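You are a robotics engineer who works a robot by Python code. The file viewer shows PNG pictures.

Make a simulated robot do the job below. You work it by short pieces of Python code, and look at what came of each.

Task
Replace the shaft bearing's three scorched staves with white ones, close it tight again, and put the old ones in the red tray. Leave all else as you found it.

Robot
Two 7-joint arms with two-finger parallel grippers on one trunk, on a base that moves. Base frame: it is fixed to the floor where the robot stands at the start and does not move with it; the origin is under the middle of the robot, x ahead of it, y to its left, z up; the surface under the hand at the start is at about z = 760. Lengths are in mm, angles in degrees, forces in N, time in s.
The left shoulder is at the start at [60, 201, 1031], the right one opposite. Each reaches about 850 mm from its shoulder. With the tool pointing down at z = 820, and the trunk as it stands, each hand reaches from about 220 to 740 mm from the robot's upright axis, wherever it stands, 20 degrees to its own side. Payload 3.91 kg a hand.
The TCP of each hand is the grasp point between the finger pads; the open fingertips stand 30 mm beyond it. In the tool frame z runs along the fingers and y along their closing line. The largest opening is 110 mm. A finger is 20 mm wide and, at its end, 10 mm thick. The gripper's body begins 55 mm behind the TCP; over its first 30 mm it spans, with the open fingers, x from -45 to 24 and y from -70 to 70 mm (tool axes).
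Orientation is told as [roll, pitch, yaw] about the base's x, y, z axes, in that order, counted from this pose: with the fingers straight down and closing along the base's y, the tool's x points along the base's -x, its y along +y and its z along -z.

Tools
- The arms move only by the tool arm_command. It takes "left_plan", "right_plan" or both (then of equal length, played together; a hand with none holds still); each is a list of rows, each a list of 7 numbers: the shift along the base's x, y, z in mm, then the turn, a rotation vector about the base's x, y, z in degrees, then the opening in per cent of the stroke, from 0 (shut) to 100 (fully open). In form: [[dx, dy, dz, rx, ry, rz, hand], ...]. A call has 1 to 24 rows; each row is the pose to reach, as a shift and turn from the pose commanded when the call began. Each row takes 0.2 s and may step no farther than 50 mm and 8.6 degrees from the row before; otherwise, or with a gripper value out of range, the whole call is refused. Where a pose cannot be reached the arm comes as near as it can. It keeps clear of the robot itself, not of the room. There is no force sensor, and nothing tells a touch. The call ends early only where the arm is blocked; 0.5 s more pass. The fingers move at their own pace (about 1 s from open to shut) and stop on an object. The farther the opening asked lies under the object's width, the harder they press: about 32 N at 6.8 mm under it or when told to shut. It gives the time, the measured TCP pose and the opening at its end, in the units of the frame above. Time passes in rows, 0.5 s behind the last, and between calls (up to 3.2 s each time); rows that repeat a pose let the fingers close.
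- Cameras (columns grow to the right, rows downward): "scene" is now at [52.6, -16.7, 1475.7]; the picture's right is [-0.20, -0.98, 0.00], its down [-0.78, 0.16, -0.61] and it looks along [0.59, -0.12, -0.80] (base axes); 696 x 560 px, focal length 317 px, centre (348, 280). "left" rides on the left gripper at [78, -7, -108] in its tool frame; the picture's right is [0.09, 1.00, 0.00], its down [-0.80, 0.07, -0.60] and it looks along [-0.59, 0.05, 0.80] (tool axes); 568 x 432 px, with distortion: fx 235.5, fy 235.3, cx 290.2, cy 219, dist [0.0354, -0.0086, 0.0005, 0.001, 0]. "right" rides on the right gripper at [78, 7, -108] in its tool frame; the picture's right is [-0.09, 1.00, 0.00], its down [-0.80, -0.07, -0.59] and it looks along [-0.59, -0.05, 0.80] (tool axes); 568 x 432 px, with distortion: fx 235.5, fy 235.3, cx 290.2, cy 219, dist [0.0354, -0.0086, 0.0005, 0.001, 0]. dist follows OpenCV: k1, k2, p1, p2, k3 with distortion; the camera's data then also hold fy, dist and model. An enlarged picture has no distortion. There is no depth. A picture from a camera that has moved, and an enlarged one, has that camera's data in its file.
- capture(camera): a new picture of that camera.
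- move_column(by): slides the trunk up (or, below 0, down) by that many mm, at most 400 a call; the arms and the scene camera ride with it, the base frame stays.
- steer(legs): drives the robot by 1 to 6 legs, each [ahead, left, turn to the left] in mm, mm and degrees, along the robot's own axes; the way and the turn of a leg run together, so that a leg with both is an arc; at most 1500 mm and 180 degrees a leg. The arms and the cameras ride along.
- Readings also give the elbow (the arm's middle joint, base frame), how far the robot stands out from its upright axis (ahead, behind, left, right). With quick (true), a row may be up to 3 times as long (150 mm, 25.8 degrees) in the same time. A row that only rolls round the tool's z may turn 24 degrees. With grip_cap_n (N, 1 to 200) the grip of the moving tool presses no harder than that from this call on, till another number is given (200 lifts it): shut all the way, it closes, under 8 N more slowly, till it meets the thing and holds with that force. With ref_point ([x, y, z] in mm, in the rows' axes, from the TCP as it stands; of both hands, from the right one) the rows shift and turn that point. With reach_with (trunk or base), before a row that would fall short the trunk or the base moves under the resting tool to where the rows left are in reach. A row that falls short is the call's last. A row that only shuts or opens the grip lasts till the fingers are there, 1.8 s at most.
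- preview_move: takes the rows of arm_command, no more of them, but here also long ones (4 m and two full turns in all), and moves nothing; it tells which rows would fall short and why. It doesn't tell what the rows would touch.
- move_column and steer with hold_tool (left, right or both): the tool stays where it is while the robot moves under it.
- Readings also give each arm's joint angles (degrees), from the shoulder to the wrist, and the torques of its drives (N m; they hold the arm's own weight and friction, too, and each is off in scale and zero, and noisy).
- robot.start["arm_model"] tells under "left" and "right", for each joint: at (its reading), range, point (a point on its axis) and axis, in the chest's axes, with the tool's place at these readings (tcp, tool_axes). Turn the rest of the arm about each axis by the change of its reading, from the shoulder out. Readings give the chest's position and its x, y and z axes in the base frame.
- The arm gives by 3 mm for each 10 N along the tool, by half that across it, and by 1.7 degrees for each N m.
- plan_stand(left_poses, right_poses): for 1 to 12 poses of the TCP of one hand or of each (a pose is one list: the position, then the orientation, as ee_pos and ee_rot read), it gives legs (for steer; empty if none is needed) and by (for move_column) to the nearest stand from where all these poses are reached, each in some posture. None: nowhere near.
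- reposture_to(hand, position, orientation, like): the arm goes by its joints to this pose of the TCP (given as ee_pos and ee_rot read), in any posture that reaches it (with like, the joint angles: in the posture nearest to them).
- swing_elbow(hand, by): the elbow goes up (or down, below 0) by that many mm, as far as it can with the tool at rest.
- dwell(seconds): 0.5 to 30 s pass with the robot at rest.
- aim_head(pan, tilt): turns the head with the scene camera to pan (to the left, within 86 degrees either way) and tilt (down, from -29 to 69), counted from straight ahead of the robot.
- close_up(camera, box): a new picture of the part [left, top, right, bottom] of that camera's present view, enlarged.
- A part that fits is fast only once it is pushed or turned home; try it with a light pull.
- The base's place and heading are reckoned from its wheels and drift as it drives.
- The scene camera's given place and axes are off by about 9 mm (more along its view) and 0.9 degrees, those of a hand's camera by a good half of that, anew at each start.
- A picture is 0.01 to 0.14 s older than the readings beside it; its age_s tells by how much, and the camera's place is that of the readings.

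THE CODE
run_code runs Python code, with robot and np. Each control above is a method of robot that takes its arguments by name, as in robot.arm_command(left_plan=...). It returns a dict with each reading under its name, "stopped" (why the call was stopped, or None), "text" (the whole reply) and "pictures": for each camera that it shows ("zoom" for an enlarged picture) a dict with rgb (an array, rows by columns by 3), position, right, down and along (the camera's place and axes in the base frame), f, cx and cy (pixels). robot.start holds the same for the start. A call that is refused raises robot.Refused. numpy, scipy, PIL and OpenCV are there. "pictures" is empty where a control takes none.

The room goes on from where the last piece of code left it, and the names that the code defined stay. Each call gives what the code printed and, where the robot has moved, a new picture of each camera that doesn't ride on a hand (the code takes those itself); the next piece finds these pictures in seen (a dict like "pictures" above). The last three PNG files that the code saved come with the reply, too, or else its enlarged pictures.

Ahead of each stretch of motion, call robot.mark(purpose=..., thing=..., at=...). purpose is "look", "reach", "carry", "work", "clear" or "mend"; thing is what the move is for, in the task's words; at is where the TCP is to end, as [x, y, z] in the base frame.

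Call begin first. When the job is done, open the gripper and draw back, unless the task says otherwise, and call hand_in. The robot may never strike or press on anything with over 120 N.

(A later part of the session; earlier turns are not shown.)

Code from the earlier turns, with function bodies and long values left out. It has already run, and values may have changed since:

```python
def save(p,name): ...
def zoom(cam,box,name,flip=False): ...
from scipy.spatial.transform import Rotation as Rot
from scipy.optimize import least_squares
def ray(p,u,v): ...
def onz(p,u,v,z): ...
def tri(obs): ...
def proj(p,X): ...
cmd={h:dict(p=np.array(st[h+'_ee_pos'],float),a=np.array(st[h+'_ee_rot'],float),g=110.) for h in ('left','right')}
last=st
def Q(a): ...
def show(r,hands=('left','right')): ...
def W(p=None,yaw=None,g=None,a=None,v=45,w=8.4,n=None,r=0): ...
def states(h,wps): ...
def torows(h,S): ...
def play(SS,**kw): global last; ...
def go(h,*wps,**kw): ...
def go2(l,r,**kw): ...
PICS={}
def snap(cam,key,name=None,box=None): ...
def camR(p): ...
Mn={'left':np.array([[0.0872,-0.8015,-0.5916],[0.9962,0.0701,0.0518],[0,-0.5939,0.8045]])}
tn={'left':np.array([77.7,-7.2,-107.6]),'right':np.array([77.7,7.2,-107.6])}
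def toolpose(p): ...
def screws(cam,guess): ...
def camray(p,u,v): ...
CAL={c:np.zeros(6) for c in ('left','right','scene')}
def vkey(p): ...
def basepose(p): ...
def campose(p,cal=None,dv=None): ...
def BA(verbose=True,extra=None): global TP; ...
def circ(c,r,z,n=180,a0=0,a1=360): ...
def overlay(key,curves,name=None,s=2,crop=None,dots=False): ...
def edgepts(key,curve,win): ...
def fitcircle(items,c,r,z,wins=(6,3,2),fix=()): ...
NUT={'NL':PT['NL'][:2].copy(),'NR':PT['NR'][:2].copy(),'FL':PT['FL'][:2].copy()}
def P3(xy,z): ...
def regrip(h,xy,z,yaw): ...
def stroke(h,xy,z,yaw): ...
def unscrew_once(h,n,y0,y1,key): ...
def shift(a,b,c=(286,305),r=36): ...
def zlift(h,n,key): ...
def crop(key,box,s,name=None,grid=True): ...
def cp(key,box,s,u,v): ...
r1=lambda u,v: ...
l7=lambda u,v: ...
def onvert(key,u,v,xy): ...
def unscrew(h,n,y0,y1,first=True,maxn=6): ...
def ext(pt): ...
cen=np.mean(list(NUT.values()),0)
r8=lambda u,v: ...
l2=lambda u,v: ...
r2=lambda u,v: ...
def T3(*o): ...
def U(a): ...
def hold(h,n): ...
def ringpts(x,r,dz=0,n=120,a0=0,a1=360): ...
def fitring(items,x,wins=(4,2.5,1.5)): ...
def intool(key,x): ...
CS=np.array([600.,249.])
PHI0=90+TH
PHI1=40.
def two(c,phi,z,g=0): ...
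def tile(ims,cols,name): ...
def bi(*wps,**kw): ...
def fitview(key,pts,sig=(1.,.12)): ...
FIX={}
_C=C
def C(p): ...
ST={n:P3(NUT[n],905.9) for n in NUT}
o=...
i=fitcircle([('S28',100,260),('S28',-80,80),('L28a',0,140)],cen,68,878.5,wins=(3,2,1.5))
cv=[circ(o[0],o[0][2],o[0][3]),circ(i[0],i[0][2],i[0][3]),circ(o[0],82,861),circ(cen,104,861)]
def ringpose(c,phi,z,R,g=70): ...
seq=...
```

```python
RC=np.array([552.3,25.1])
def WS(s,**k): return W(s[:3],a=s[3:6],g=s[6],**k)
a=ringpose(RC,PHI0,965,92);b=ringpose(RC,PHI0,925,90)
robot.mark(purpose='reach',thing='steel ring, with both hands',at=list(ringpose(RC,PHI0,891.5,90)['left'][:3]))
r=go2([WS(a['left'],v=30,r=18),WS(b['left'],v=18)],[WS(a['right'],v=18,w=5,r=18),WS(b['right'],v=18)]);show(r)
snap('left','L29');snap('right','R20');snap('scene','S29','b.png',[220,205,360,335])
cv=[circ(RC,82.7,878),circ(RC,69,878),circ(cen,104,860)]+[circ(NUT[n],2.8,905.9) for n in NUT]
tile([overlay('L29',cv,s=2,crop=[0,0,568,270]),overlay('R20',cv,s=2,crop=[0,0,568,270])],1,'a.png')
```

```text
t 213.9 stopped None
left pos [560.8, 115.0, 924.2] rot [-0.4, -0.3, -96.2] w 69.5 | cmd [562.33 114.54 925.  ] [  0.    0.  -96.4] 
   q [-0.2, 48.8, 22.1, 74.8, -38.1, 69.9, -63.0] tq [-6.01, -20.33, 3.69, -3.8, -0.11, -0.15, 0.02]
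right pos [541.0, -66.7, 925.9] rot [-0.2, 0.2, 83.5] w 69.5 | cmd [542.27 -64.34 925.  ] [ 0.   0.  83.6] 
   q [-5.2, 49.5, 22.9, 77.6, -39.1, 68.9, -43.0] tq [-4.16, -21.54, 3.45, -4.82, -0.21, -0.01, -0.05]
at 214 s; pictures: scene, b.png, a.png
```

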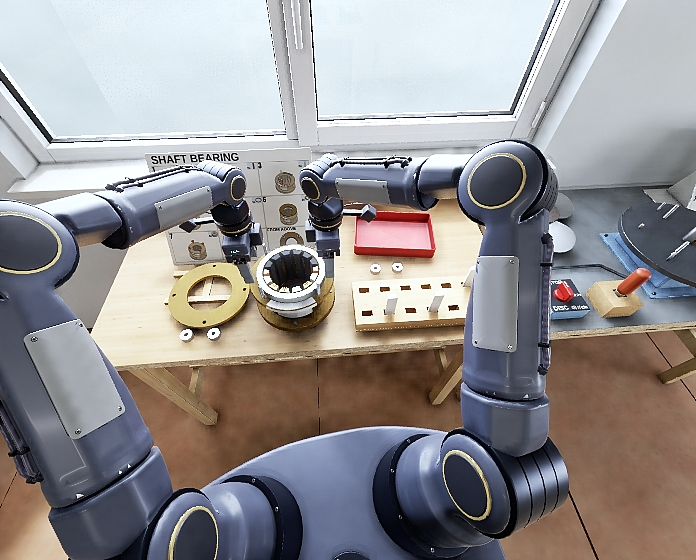

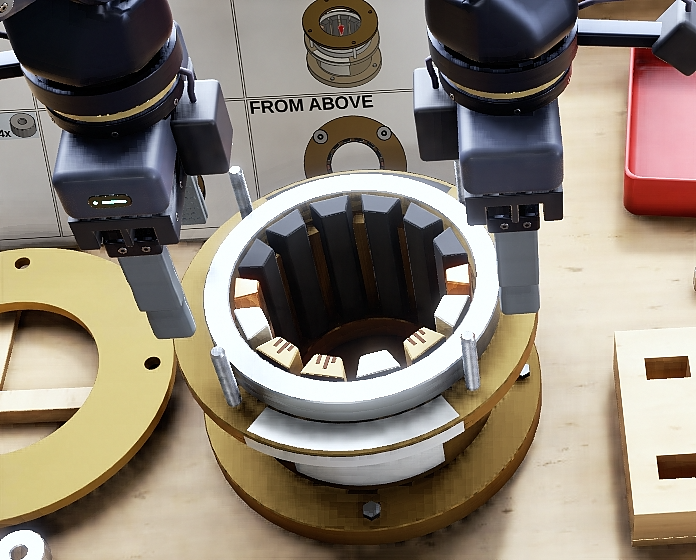

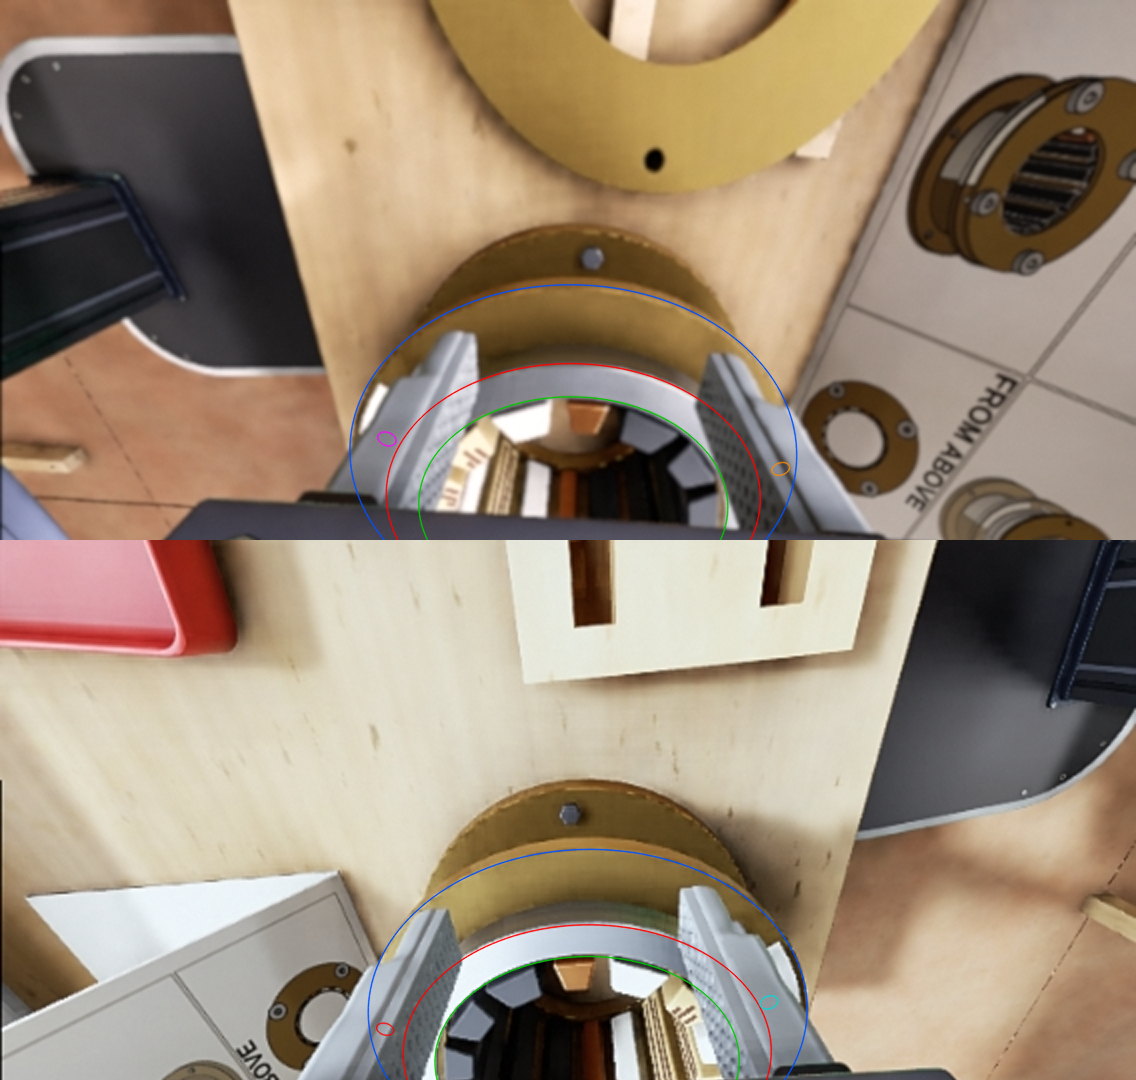

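```python
cmd['right']['p']+=np.array([-1.4,-1.4,0]);cmd['left']['p']+=np.array([-.2,.3,0])
def ringgo(*items,**kw):
    SS={h:states(h,[WS(s[h],**k) for s,k in items]) for h in ('left','right')};return play(SS,**kw)
r=ringgo((ringpose(RC,PHI0,891.8,89.5),dict(n=4)));show(r)
tqL=np.array(r['left_joint torques']);tqR=np.array(r['right_joint torques'])
snap('left','L30');snap('right','R21')
robot.mark(purpose='reach',thing='squeeze the steel ring between both hands',at=list(ringpose(RC,PHI0,891.8,84.5)['left'][:3]))
r=ringgo((ringpose(RC,PHI0,891.8,79),dict(n=4)));show(r)
print(np.array(r['left_joint torques'])-tqL,np.array(r['right_joint torques'])-tqR)
for h in ('left','right'): print(h,'radial',np.linalg.norm(np.array(r[h+'_ee_pos'][:2])-RC))
snap('left','L31');snap('right','R22');snap('scene','S31','b.png',[220,205,360,335])
tile([crop(k,[140,120,440,280],2) for k in ('L30','R21','L31','R22')],2,'a.png')
```

```text
t 215.2 stopped None
left pos [561.0, 113.9, 891.9] rot [-0.4, -0.3, -96.2] w 69.5 | cmd [562.28 114.04 891.8 ] [  0.    0.  -96.4] 
   q [1.1, 51.8, 22.3, 76.2, -40.5, 66.2, -61.4] tq [-6.79, -20.73, 3.89, -3.56, -0.12, -0.1, 0.03]
right pos [542.5, -64.1, 892.8] rot [-0.2, 0.2, 83.5] w 69.5 | cmd [542.32 -63.84 891.8 ] [ 0.   0.  83.6] 
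   q [-3.9, 52.9, 23.3, 78.6, -42.0, 65.5, -41.0] tq [-4.3, -21.12, 3.27, -4.74, -0.3, -0.08, -0.04]
t 216.2 stopped None
left pos [562.1, 109.2, 892.3] rot [-0.4, 0.6, -96.2] w 69.8 | cmd [561.11 103.61 891.8 ] [  0.    0.  -96.4] 
   q [0.1, 52.2, 21.9, 75.8, -41.0, 66.6, -60.5] tq [-13.33, -15.96, 9.46, -2.44, 3.14, -1.01, -0.03]
right pos [543.3, -57.3, 891.4] rot [0.2, 0.4, 84.0] w 70.0 | cmd [543.49 -53.41 891.8 ] [ 0.   0.  83.6] 
   q [-4.5, 53.7, 23.2, 77.5, -41.9, 66.2, -41.3] tq [-7.48, -18.7, 7.72, -5.76, 0.62, -2.28, 0.15]
[-6.54  4.77  5.57  1.12  3.26 -0.91 -0.06] [-3.18  2.42  4.45 -1.02  0.92 -2.2   0.19]
left radial 84.66906164591646
right radial 82.89004765350302
at 216 s; pictures: scene, b.png, a.png
```

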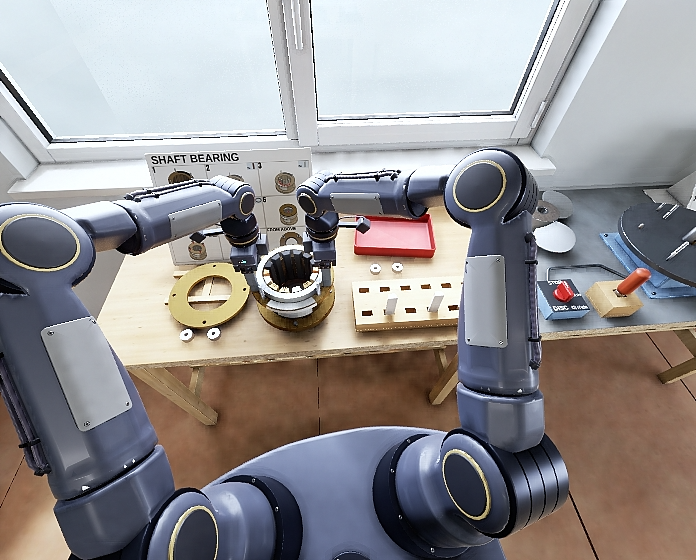

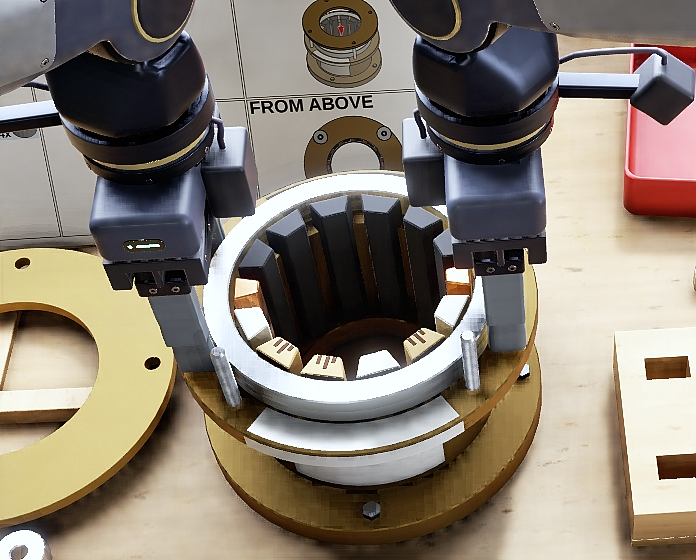

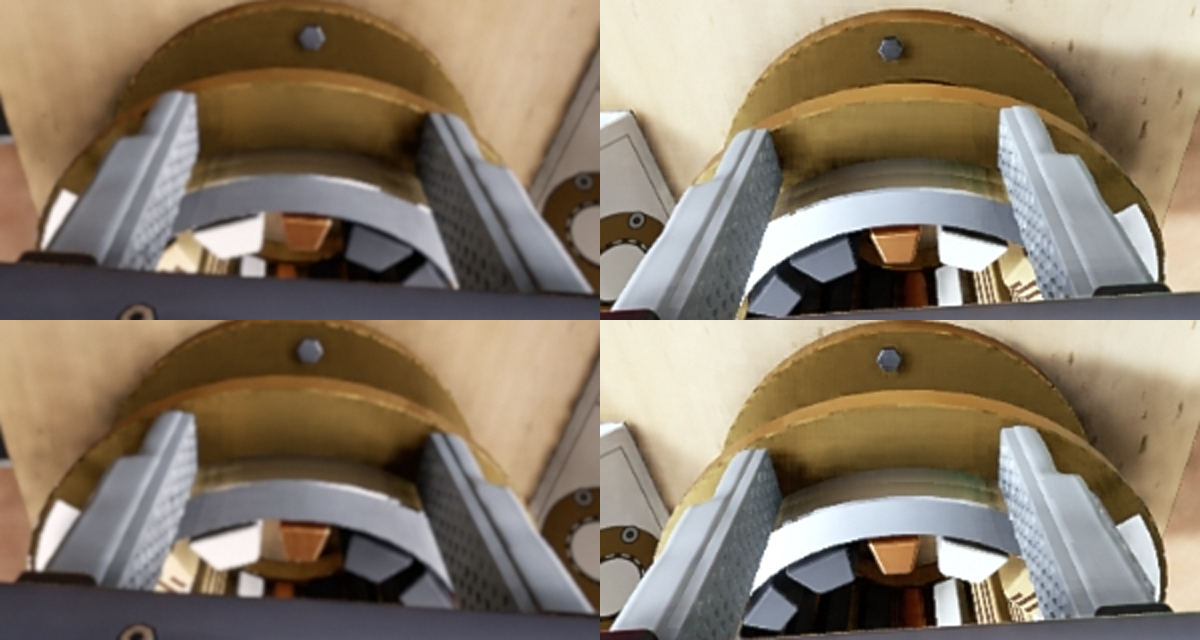

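```python
def fk(h,q):
    m=robot.start['arm_model'][h];P=np.array(m['point'],float);A=np.array(m['axis'],float);t=np.array(m['tcp'],float);Rt=np.array(m['tool_axes']).T
    for i in range(7):
        R=Rot.from_rotvec(A[i]/np.linalg.norm(A[i])*(q[i]-m['at'][i]),degrees=True).as_matrix()
        P[i+1:]=(P[i+1:]-P[i])@R.T+P[i];A[i+1:]=A[i+1:]@R.T;t=R@(t-P[i])+P[i];Rt=R@Rt
    return t,Rt,P,A
def force(h,q,dtau,tip=22):
    t,Rt,P,A=fk(h,q);t=t+Rt[:,2]*tip;J=np.cross(A,(t-P)/1000.)
    w=1/np.array([.8,1.2,.6,.5,.15,.15,1e3]);F=np.linalg.lstsq(J*w[:,None],np.array(dtau)*w,rcond=None)[0];return F
for h,t0 in (('left',tqL),('right',tqR)): print(h,force(h,last[h+'_joint angles'],np.array(last[h+'_joint torques'])-t0))
```

```text
left [ -4.99 -14.38   1.17]
right [ 4.06 10.08 -1.66]
at 216 s; pictures: none, as the robot has not moved
```

```python
RS=74.5
r=ringgo((ringpose(RC,PHI0,891.8,RS),dict(n=2)));show(r)
for h,t0 in (('left',tqL),('right',tqR)): print(h,force(h,last[h+'_joint angles'],np.array(last[h+'_joint torques'])-t0))
snap('left','L32');snap('right','R23')
robot.mark(purpose='carry',thing='steel ring off the staves',at=list(ringpose(RC,PHI0,925,84)['left'][:3]))
r=ringgo((ringpose(RC,PHI0,905,RS),dict(n=4)));show(r)
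for h,t0 in (('left',tqL),('right',tqR)): print(h,force(h,last[h+'_joint angles'],np.array(last[h+'_joint torques'])-t0))
snap('left','L33');snap('right','R24');snap('scene','S33','b.png',[232,228,348,335])
tile([crop(k,[140,120,440,280],2) for k in ('L32','R23','L33','R24')],2,'a.png')
```

```text
t 216.8 stopped None
left pos [562.5, 109.0, 892.4] rot [-0.3, 1.0, -96.3] w 69.9 | cmd [560.6   99.14 891.8 ] [  0.    0.  -96.4] 
   q [-0.2, 52.4, 21.7, 75.5, -41.3, 66.9, -60.4] tq [-17.42, -13.89, 13.64, -2.25, 5.09, -2.14, 0.1]
right pos [543.6, -57.0, 891.4] rot [0.3, 0.9, 83.8] w 70.0 | cmd [544.   -48.94 891.8 ] [ 0.   0.  83.6] 
   q [-4.9, 54.0, 23.0, 77.1, -42.0, 66.7, -41.1] tq [-10.43, -16.0, 11.39, -5.61, 1.56, -3.93, 0.24]
left [ -6.03 -24.42   2.  ]
right [ 6.07 18.65 -4.39]
t 218.1 stopped None
left pos [563.3, 109.5, 904.1] rot [-0.3, 1.2, -96.1] w 70.3 | cmd [560.6   99.14 905.  ] [  0.    0.  -96.4] 
   q [-0.7, 51.4, 21.9, 74.9, -40.8, 68.4, -60.6] tq [-17.35, -16.07, 14.64, -1.73, 5.59, -1.77, 0.05]
right pos [545.1, -57.5, 901.7] rot [0.2, 1.3, 84.0] w 70.1 | cmd [544.   -48.94 905.  ] [ 0.   0.  83.6] 
   q [-5.4, 53.2, 23.2, 76.4, -41.6, 68.3, -41.4] tq [-10.71, -20.59, 12.15, -6.03, 1.62, -3.81, 0.24]
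left [ -8.57 -25.08   4.89]
right [ 5.47 18.22  1.34]
at 218 s; pictures: scene, b.png, a.png
```

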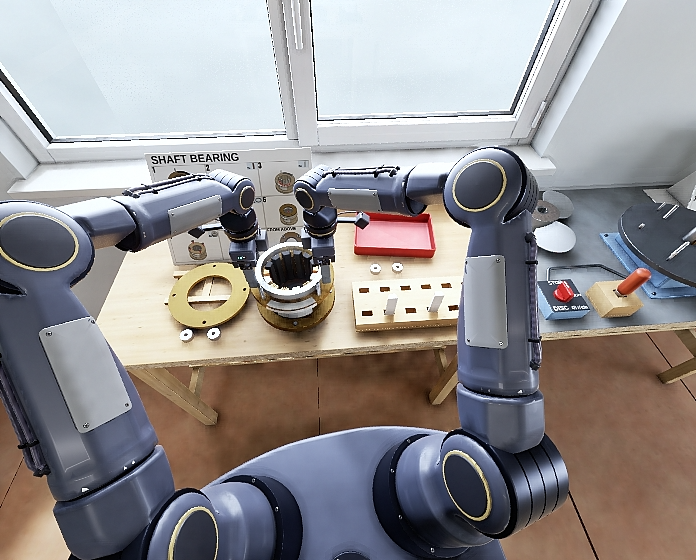

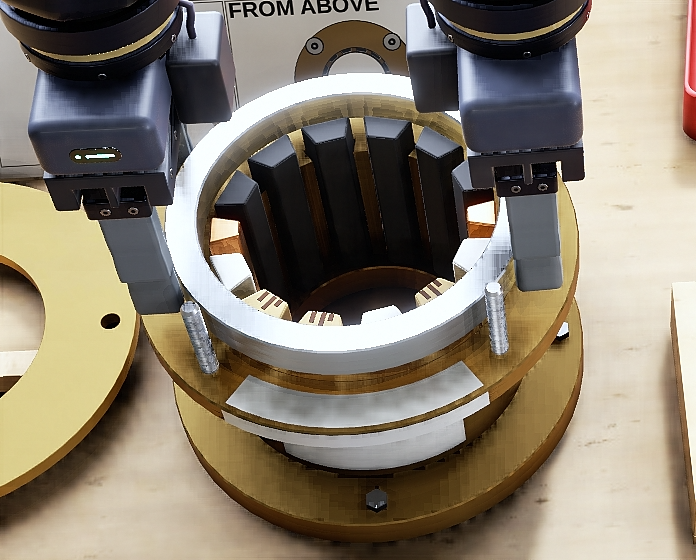

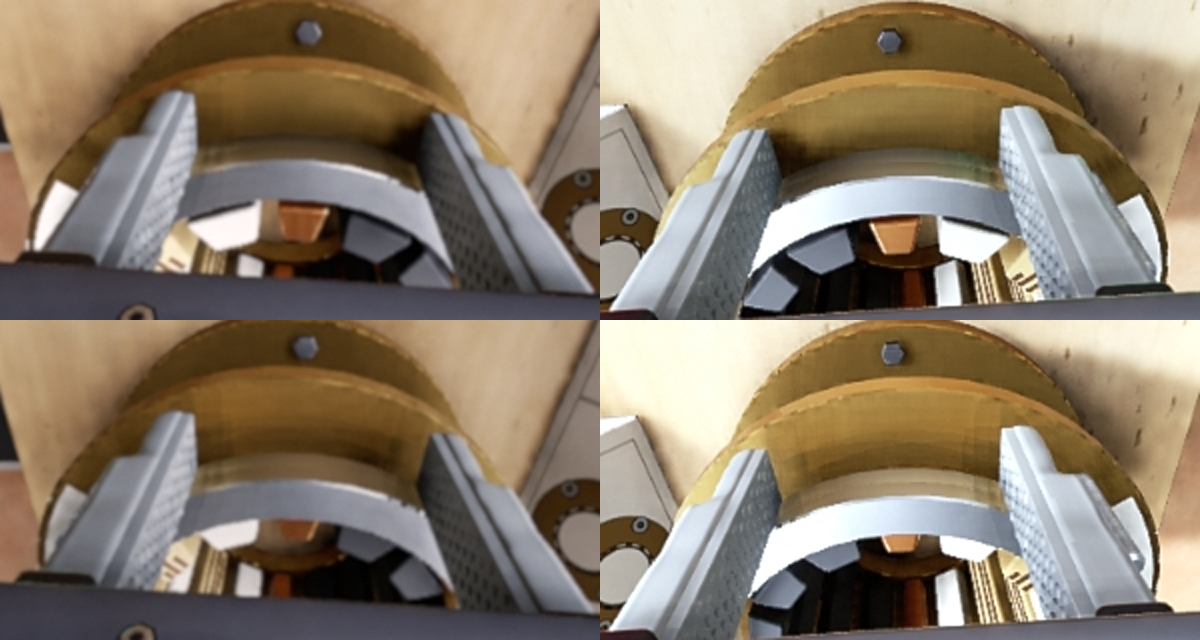

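```python
cmd['obj']=dict(p=P3(RC,905),a=np.array([0,0,PHI0]),g=70.)
def ringpath(*wps,R=None,**kw):
    S=states('obj',wps);SS={'left':[],'right':[]}
    for s in S:
        q=ringpose(s[:2],s[5],s[2],R or RS,s[6])
        for h in SS: SS[h].append(q[h])
    r=play(SS,**kw);s=S[-1];cmd['obj'].update(p=s[:3].copy(),a=s[3:6].copy(),g=float(s[6]));return r
robot.mark(purpose='carry',thing='steel ring onto the cover on the stand',at=list(ringpose(CS,PHI1,814,84)['left'][:3]))
r=ringpath(W(P3(RC,920),v=5),W(P3(RC,962),v=11,r=14),W(P3(CS,955),yaw=PHI1,v=20,w=4,r=25),W(P3(CS,860),v=17));show(r)
snap('left','L34');snap('right','R25');snap('scene','S34','b.png',[150,200,350,360])
tile([PICS[k]['rgb'] for k in ('L34','R25')],2,'a.png')
```

```text
t 223.2 stopped None
left pos [662.6, 305.0, 861.1] rot [0.5, 1.7, -139.3] w 71.1 | cmd [657.07 296.89 860.  ] [   0.    0. -140.] 
   q [17.5, 64.5, 27.9, 44.1, -47.6, 75.6, -132.2] tq [-13.97, -17.6, 7.66, 2.35, 5.53, 4.07, 0.0]
right pos [534.8, 197.2, 856.5] rot [0.2, 1.7, 40.5] w 71.0 | cmd [542.93 201.11 860.  ] [ 0.  0. 40.] 
   q [-35.0, 84.9, 14.9, 32.5, -30.8, 79.8, 8.1] tq [-4.88, -35.1, 1.55, -12.13, -1.02, -5.63, 0.03]
at 223 s; pictures: scene, b.png, a.png
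```

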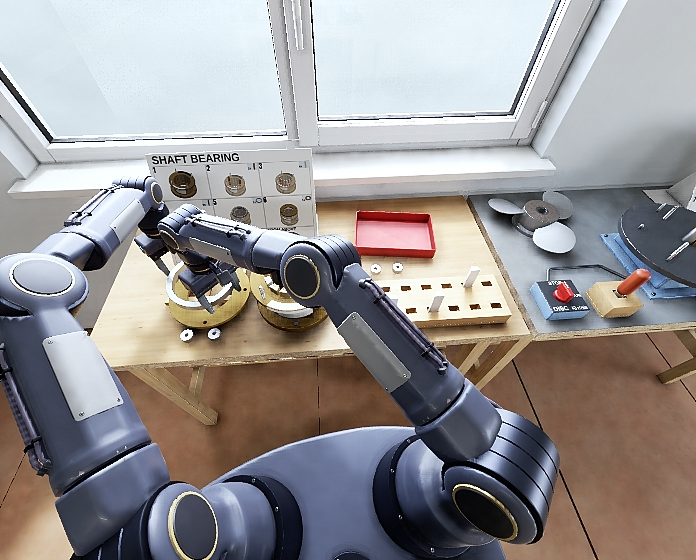

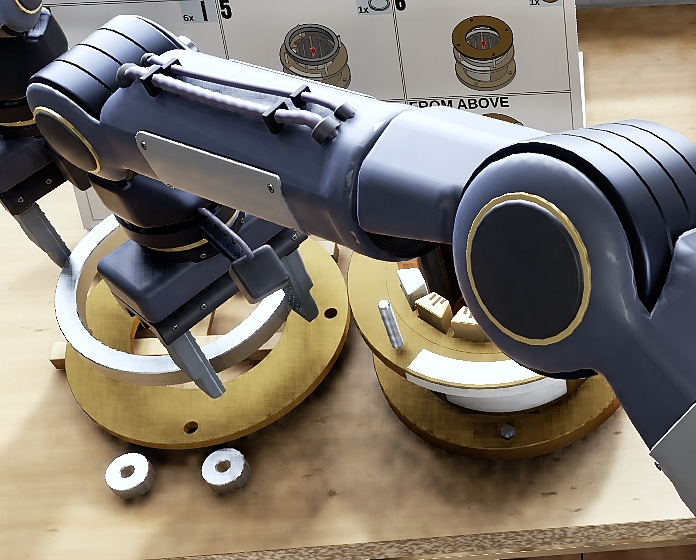

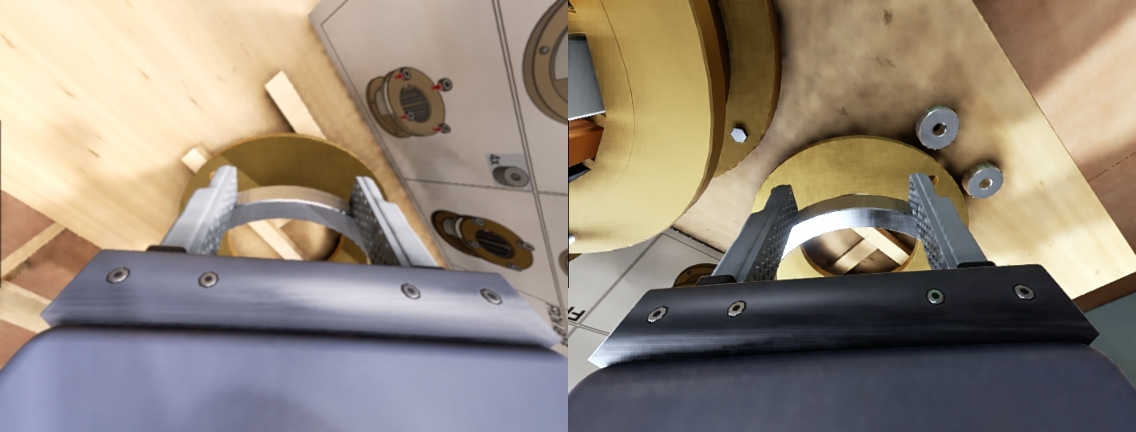

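```python
def rp(c,phi,z,R,dl=0,dr=0):
    q=ringpose(c,phi,z,R);q['left'][2]+=dl;q['right'][2]+=dr;return q
r=ringgo((rp(CS,PHI1,826,RS,-1.5,1.5),dict(n=3)),(rp(CS,PHI1,814,RS,-1,1),dict(n=4)));show(r)
snap('left','L35');snap('right','R26')
print(abs(r['left_ee_pos'][2]-814.3),abs(r['right_ee_pos'][2]-814.3))
tile([crop(k,[140,120,440,280],2) for k in ('L34','R25','L35','R26')],2,'a.png');snap('scene','S35','b.png',[150,240,290,352]);
```

```text
t 224.9 stopped None
left pos [663.8, 306.2, 815.0] rot [0.3, 1.6, -139.3] w 71.1 | cmd [657.07 296.89 813.  ] [   0.    0. -140.] 
   q [18.4, 68.9, 26.7, 43.2, -48.2, 71.9, -132.3] tq [-13.43, -13.6, 6.13, 2.62, 5.07, 3.86, -0.04]
right pos [536.6, 197.4, 812.9] rot [0.4, 1.7, 40.7] w 71.0 | cmd [542.93 201.11 815.  ] [ 0.  0. 40.] 
   q [-34.0, 88.9, 14.2, 32.0, -31.0, 76.0, 7.8] tq [-4.32, -33.26, 1.75, -11.88, -1.05, -5.59, 0.03]
0.7000000000000455 1.3999999999999773
at 225 s; pictures: scene, a.png, b.png
```

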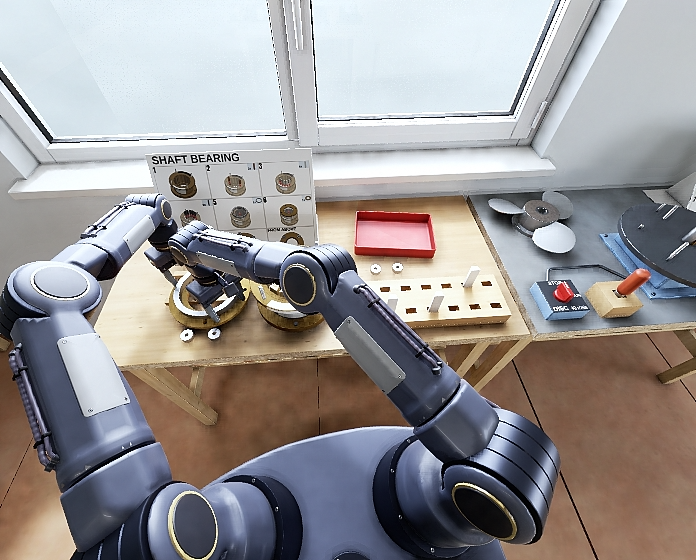

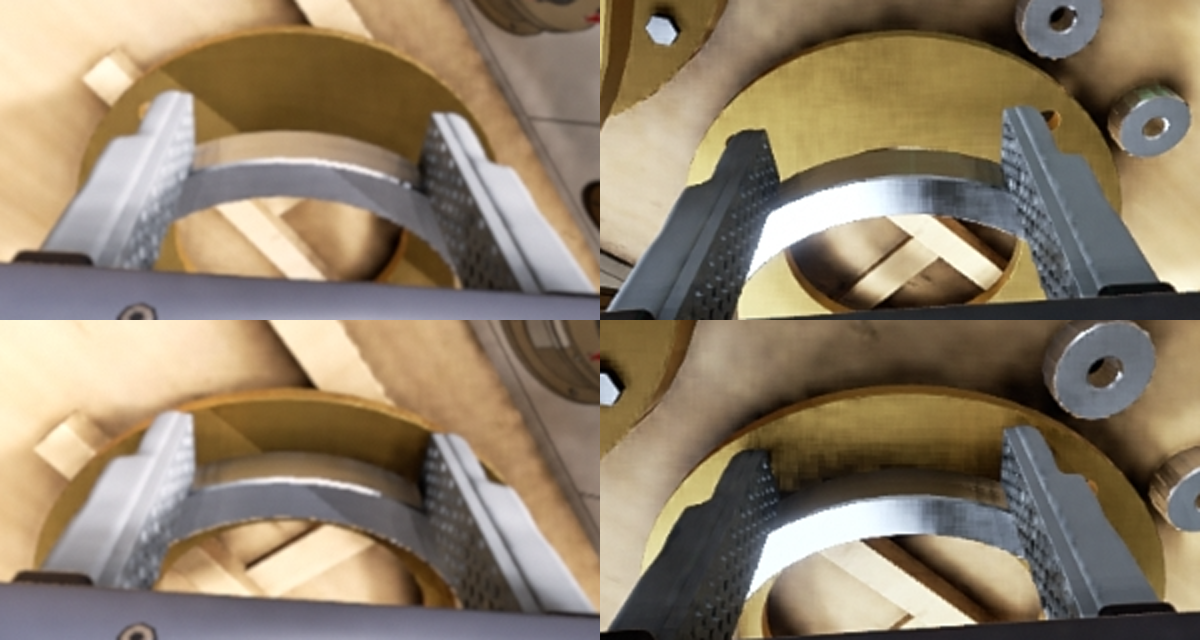

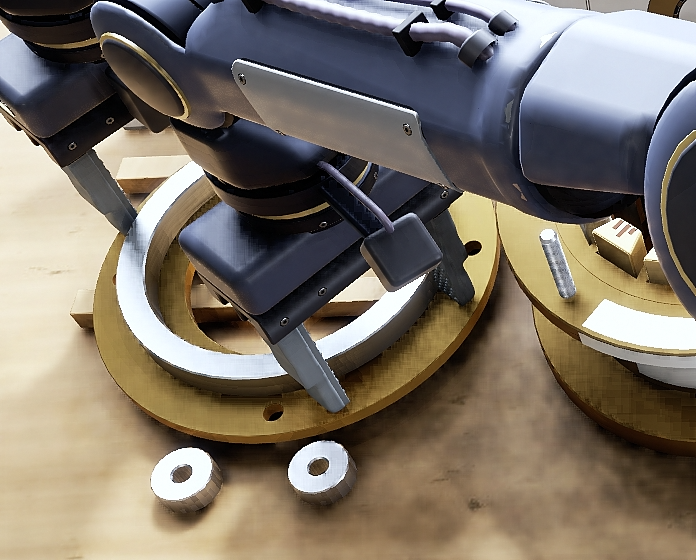

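```python
# finger profile from an earlier picture, for the clearance to the studs
def toolray(p,u,v):
    cam=p['cam'];c=CAL[cam];R=Rot.from_matrix(Mn[cam]).as_matrix()@Rot.from_rotvec(c[3:],degrees=True).as_matrix();return tn[cam]+c[:3],R@camray(p,u,v)
def ontool(p,u,v,ax,val):
    o,d=toolray(p,u,v);return o+d*(val-o[ax])/d[ax]
for uv in [(155,128),(245,123),(345,250),(433,265),(520,365),(568,432)]: print(ontool(PICS['R0f2'],*uv,0,9.5)-[0,55,0])
SANG={2:134.0,3:160.4,5:213.2};RST=58.7
def SP(i,r=RST): return cen+r*U(SANG[i])
robot.mark(purpose='clear',thing='let go of the steel ring',at=list(ringpose(CS,PHI1,930,90)['left'][:3]))
r=ringgo((rp(CS,PHI1,813.8,90.5),dict(n=4)));show(r)
snap('left','L36');snap('right','R27')
robot.mark(purpose='reach',thing='first scorched stave',at=list(P3(SP(2),892)))
pl=cmd['left']['p'].copy();pr=cmd['right']['p'].copy()
r=go2([W(P3(pl,850),v=18,r=15),W(P3(pl[:2]+[-4,4],900),v=25)],[W(P3(pr,860),v=22,r=20),W([527,175,960],g=45,v=35,r=35),W(P3(SP(2),958),yaw=SANG[2]-90,g=22,v=30,r=12),W(P3(SP(2),935),v=12)]);show(r)
snap('right','R28');snap('right','R28a','b.png',[200,90,370,220]);snap('scene','S37','c.png',[160,230,340,345]);save(PICS['R28'],'a.png')
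```

```text
[ 9.5   0.73 29.61]
[ 9.5   9.26 29.04]
[9.5  9.19 4.33]
[ 9.5  14.92  0.95]
[  9.5   14.87 -13.47]
[  9.5   14.2  -21.54]
t 226.8 stopped None
left pos [669.1, 306.9, 812.8] rot [0.1, -0.2, -139.8] w 69.5 | cmd [669.33 307.17 813.8 ] [   0.    0. -140.] 
   q [17.6, 71.6, 27.0, 37.1, -47.1, 75.6, -135.7] tq [-7.54, -25.44, 2.6, -3.67, -0.08, -0.04, 0.0]
right pos [530.7, 190.9, 813.6] rot [-0.1, 0.0, 39.9] w 69.6 | cmd [530.67 190.83 813.8 ] [ 0.  0. 40.] 
   q [-32.5, 84.8, 15.8, 40.9, -34.1, 70.9, 11.8] tq [-4.24, -27.66, 1.81, -5.07, -0.24, -0.1, -0.07]
t 229.5 stopped None
left pos [666.6, 310.4, 898.4] rot [0.1, -0.2, -139.8] w 69.5 | cmd [665.33 311.17 900.  ] [   0.    0. -140.] 
   q [15.4, 64.3, 27.5, 36.5, -44.9, 83.3, -136.8] tq [-7.5, -24.8, 2.65, -3.64, -0.08, -0.01, -0.02]
right pos [509.2, 68.0, 935.8] rot [0.1, -0.2, 43.9] w 26.9 | cmd [511.23  67.66 935.  ] [ 0.  0. 44.] 
   q [-23.2, 56.5, 17.8, 70.2, -33.2, 70.4, 6.6] tq [-3.86, -22.89, 3.03, -5.24, -0.2, -0.09, -0.11]
at 230 s; pictures: scene, b.png, c.png, a.png
```

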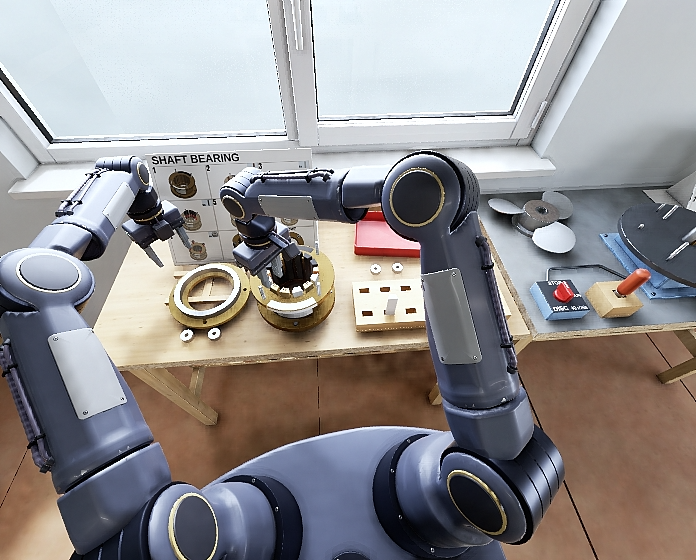

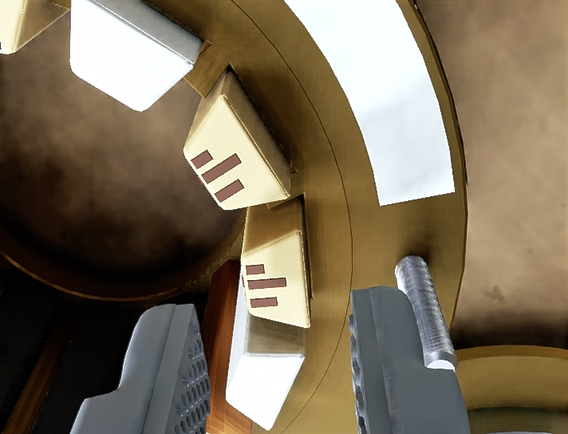

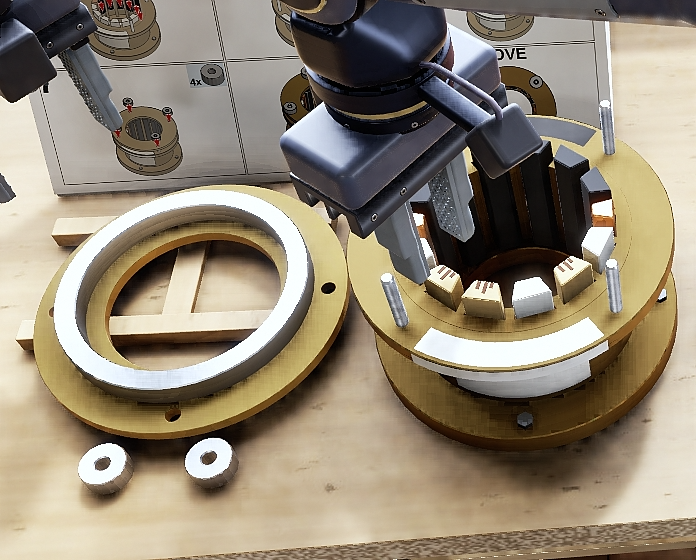

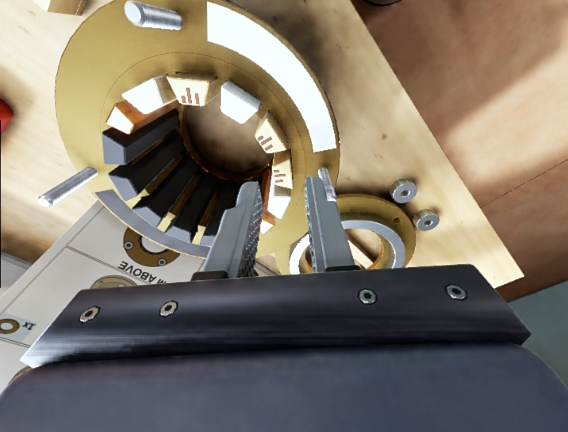

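```python
snap('right','R28b',None,[235,115,329,200]);snap('right','R28c',None,[115,55,265,140])
crop('R28b',[100,0,450,434],2.4,'a.png');crop('R28c',[0,0,568,434],2,'b.png')
def inS(X,ang): d=np.array(X[:2])-cen;return np.array([d@U(ang),d@U(ang+90)])
for uv in [(241,254),(248,315),(300,230),(310,328)]: print('S2',inS(onz(C('R28a'),*uv,878),134))
for uv in [(183,149),(221,210),(220,93),(290,196)]: print('S3',inS(onz(C('R28a'),*uv,878),160.4))
print(basepose(PICS['R28'])[0])
```

```text
S2 [52.35  7.02]
S2 [51.86 -7.59]
S2 [65.32 11.13]
S2 [ 65.35 -12.25]
S3 [52.84  7.17]
S3 [52.   -6.84]
S3 [64.99 11.82]
S3 [ 65.56 -11.85]
[509.62  67.75 935.35]
at 230 s; pictures: a.png, b.png
```

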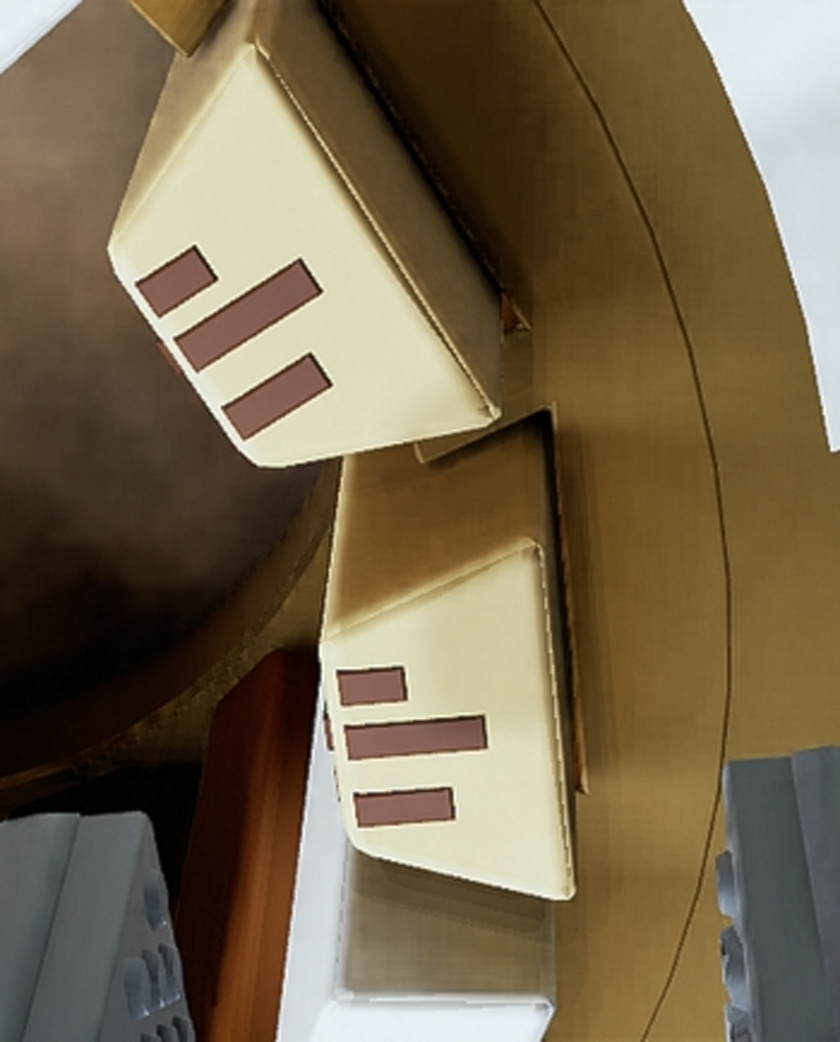

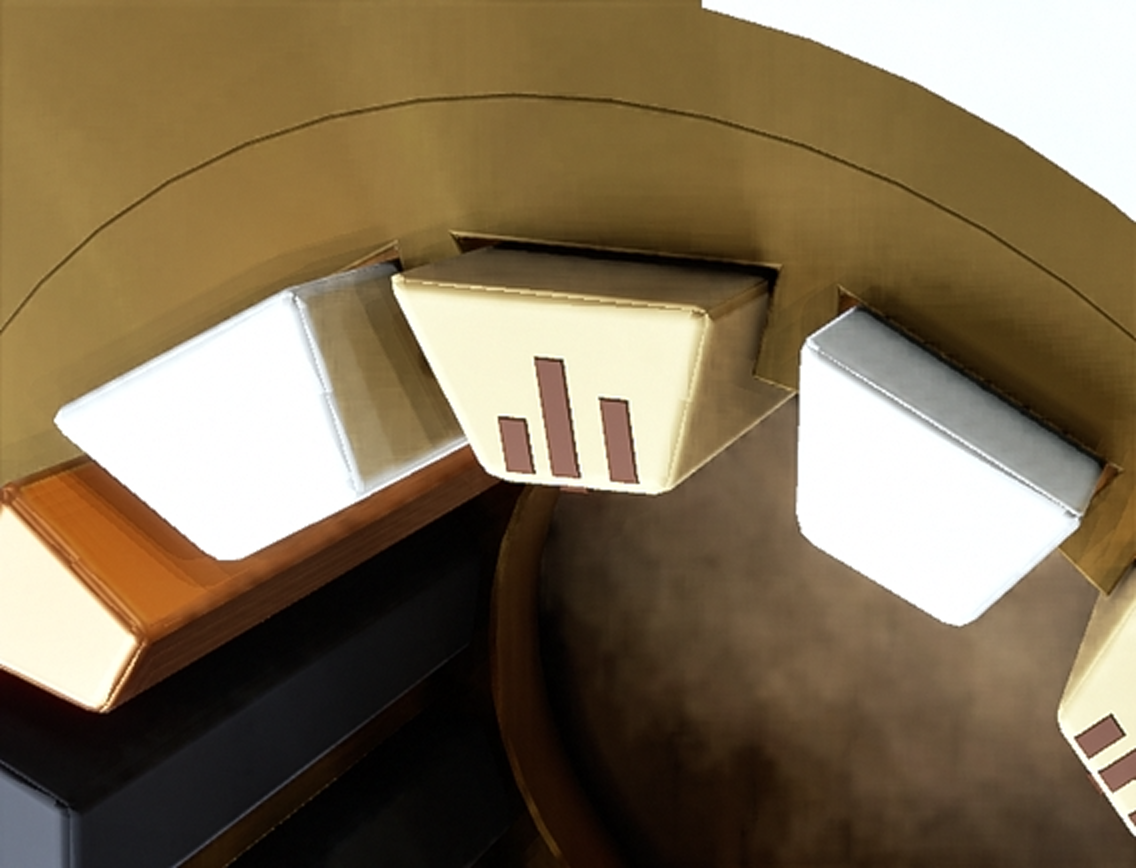

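```python
for uv in [(453,232),(780,266),(755,378)]: print('slot5',inS(onz(C('R28c'),uv[0]/2,uv[1]/2,860),213.2))
for uv in [(555,405),(586,792),(424,461)]: print('slot2',inS(onz(C('R28b'),100+uv[0]/2.4,uv[1]/2.4,860),134))
RST=58.8
r=go('right',W(P3(SP(2)+[1.2,0],912),g=21,v=12),W(P3(SP(2)+[1.2,0],892.3),v=7));show(r,['right'])
BOXS=[230,120,330,215]
a=snap('right','R29',None,BOXS)
r=go('right',W(g=0));show(r,['right']);tqR=np.array(r['right_joint torques'])
b=snap('right','R30',None,BOXS);tile([a['rgb'],b['rgb']],2,'a.png')
```

```text
slot5 [66.29 13.56]
slot5 [ 66.35 -12.83]
slot5 [ 57.8 -10. ]
slot2 [66.65 12.26]
slot2 [ 66.29 -14.24]
slot2 [58.22  9.52]
t 230.9 stopped None
right pos [511.6, 67.4, 892.2] rot [0.0, -0.2, 43.8] w 21.0 | cmd [512.43  67.66 892.3 ] [ 0.  0. 44.] 
   q [-22.3, 59.9, 16.3, 71.8, -34.4, 65.2, 7.2] tq [-4.28, -22.2, 2.76, -5.3, -0.25, 0.07, -0.09]
t 231.7 stopped None
right pos [511.7, 67.4, 892.6] rot [0.0, -0.1, 43.8] w 12.5 | cmd [512.43  67.66 892.3 ] [ 0.  0. 44.] 
   q [-22.3, 59.9, 16.3, 71.7, -34.4, 65.4, 7.2] tq [-4.12, -22.99, 2.79, -5.18, -0.21, -0.02, -0.02]
at 232 s; pictures: scene, a.png
```

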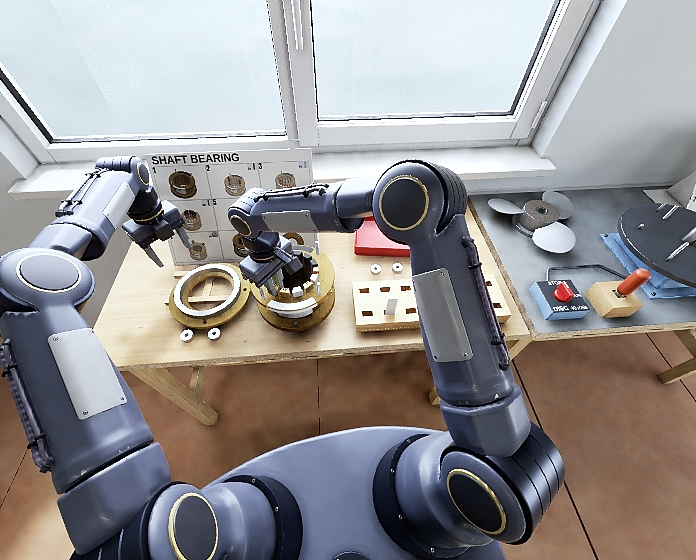

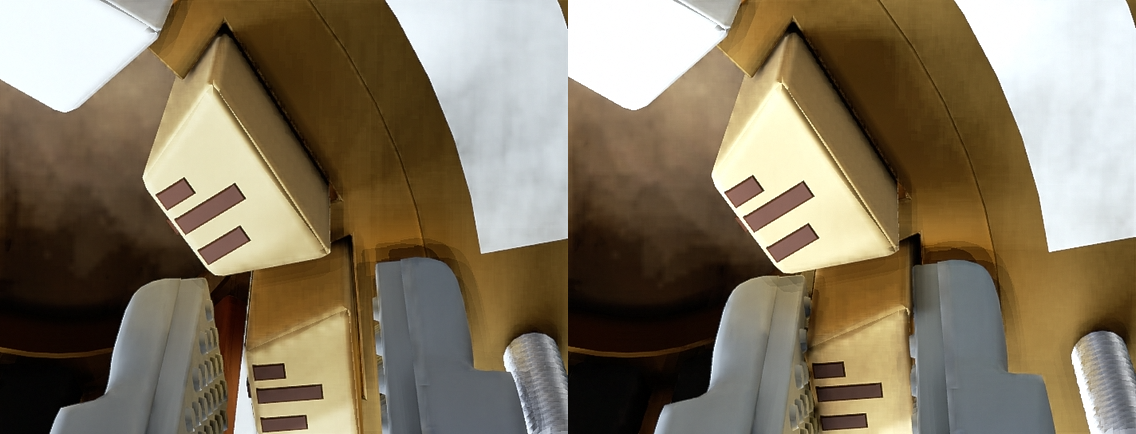

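```python
robot.mark(purpose='work',thing='pull the first scorched stave out',at=list(P3(SP(2),980)))
xy=cmd['right']['p'][:2].copy()
r=go('right',W(P3(xy,904),v=4),W(P3(xy,980),v=13));show(r,['right']);print(force('right',r['right_joint angles'],np.array(r['right_joint torques'])-tqR))
a=snap('right','R31');b=snap('right','R31a',None,[235,105,329,200]);snap('scene','S38','b.png',[225,215,345,330])
tile([a['rgb'],b['rgb']],2,'a.png')
```

```text
t 233.9 stopped None
right pos [511.0, 67.9, 981.0] rot [0.1, 0.0, 43.9] w 12.5 | cmd [512.43  67.66 980.  ] [ 0.  0. 44.] 
   q [-24.9, 53.9, 18.0, 66.1, -31.1, 76.7, 4.8] tq [-4.58, -21.72, 2.57, -5.82, -0.18, 0.1, -0.03]
[-0.22 -0.21  0.67]
at 234 s; pictures: scene, b.png, a.png
```

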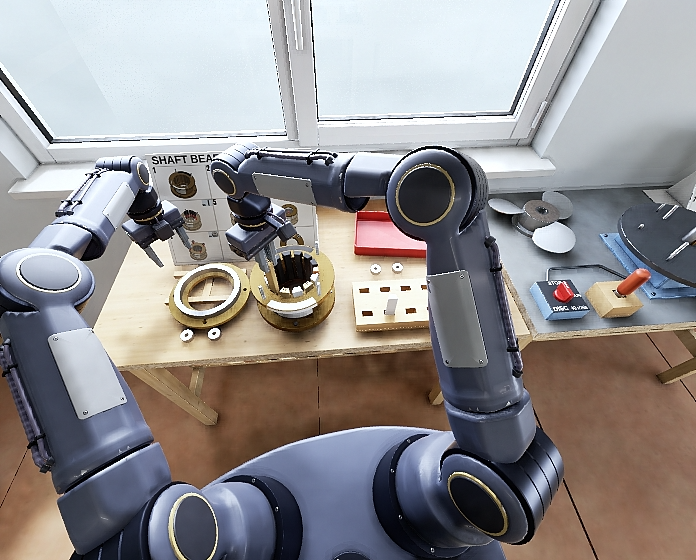

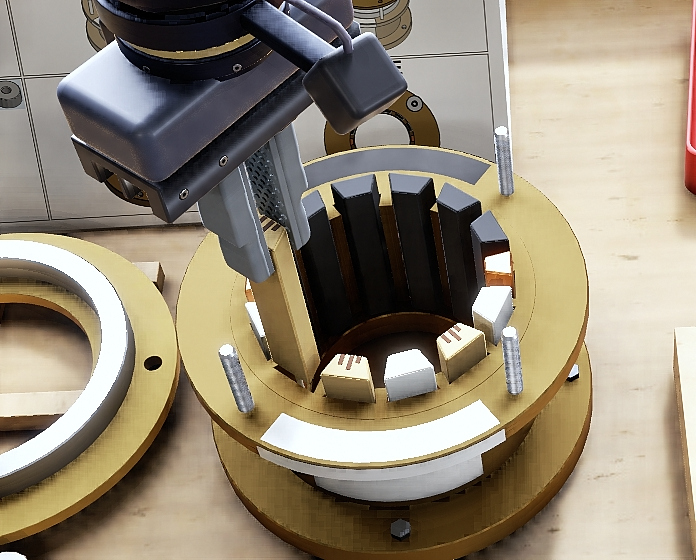

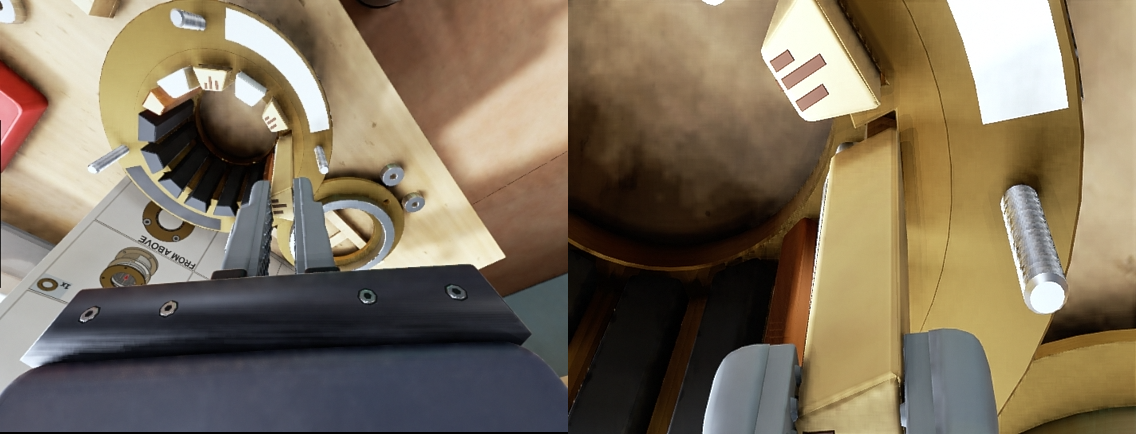

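```python
def T4(*o):
    X,e=tri([(C(k),u,v) for k,u,v in o]);return X,e
print('tray nl',T4(('zS3',56,181),r1(640,438),('R12',280,236),('R2d',805-568,645-434)))
print('tray fl',T4(('zS3',62,44),r1(914,523)))
print('tray nr',T4(r1(443,776),('R12',137,76),('R2d',978-568,842-434),('R9',56,133)))
print('tray fr',T4(('R12',48,156),('R9',5,270),('R7',160,709-434)))
snap('scene','S38r','a.png',[345,240,515,345]);crop('R8c',[0,0,568,434],2,'b.png');crop('R12',[340,0,520,160],5,'c.png');
```

```text
tray nl (array([ 672.57, -161.85,  795.38]), [1.0, 1.5, 2.1, 0.6])
tray fl (array([ 811.19, -196.08,  808.59]), [0.4, 0.4])
tray nr (array([ 616.97, -390.03,  799.7 ]), [1.0, 1.3, 4.1, 3.8])
tray fr (array([ 767.93, -428.66,  796.78]), [3.3, 1.8, 3.8])
at 234 s; pictures: a.png, b.png, c.png
```

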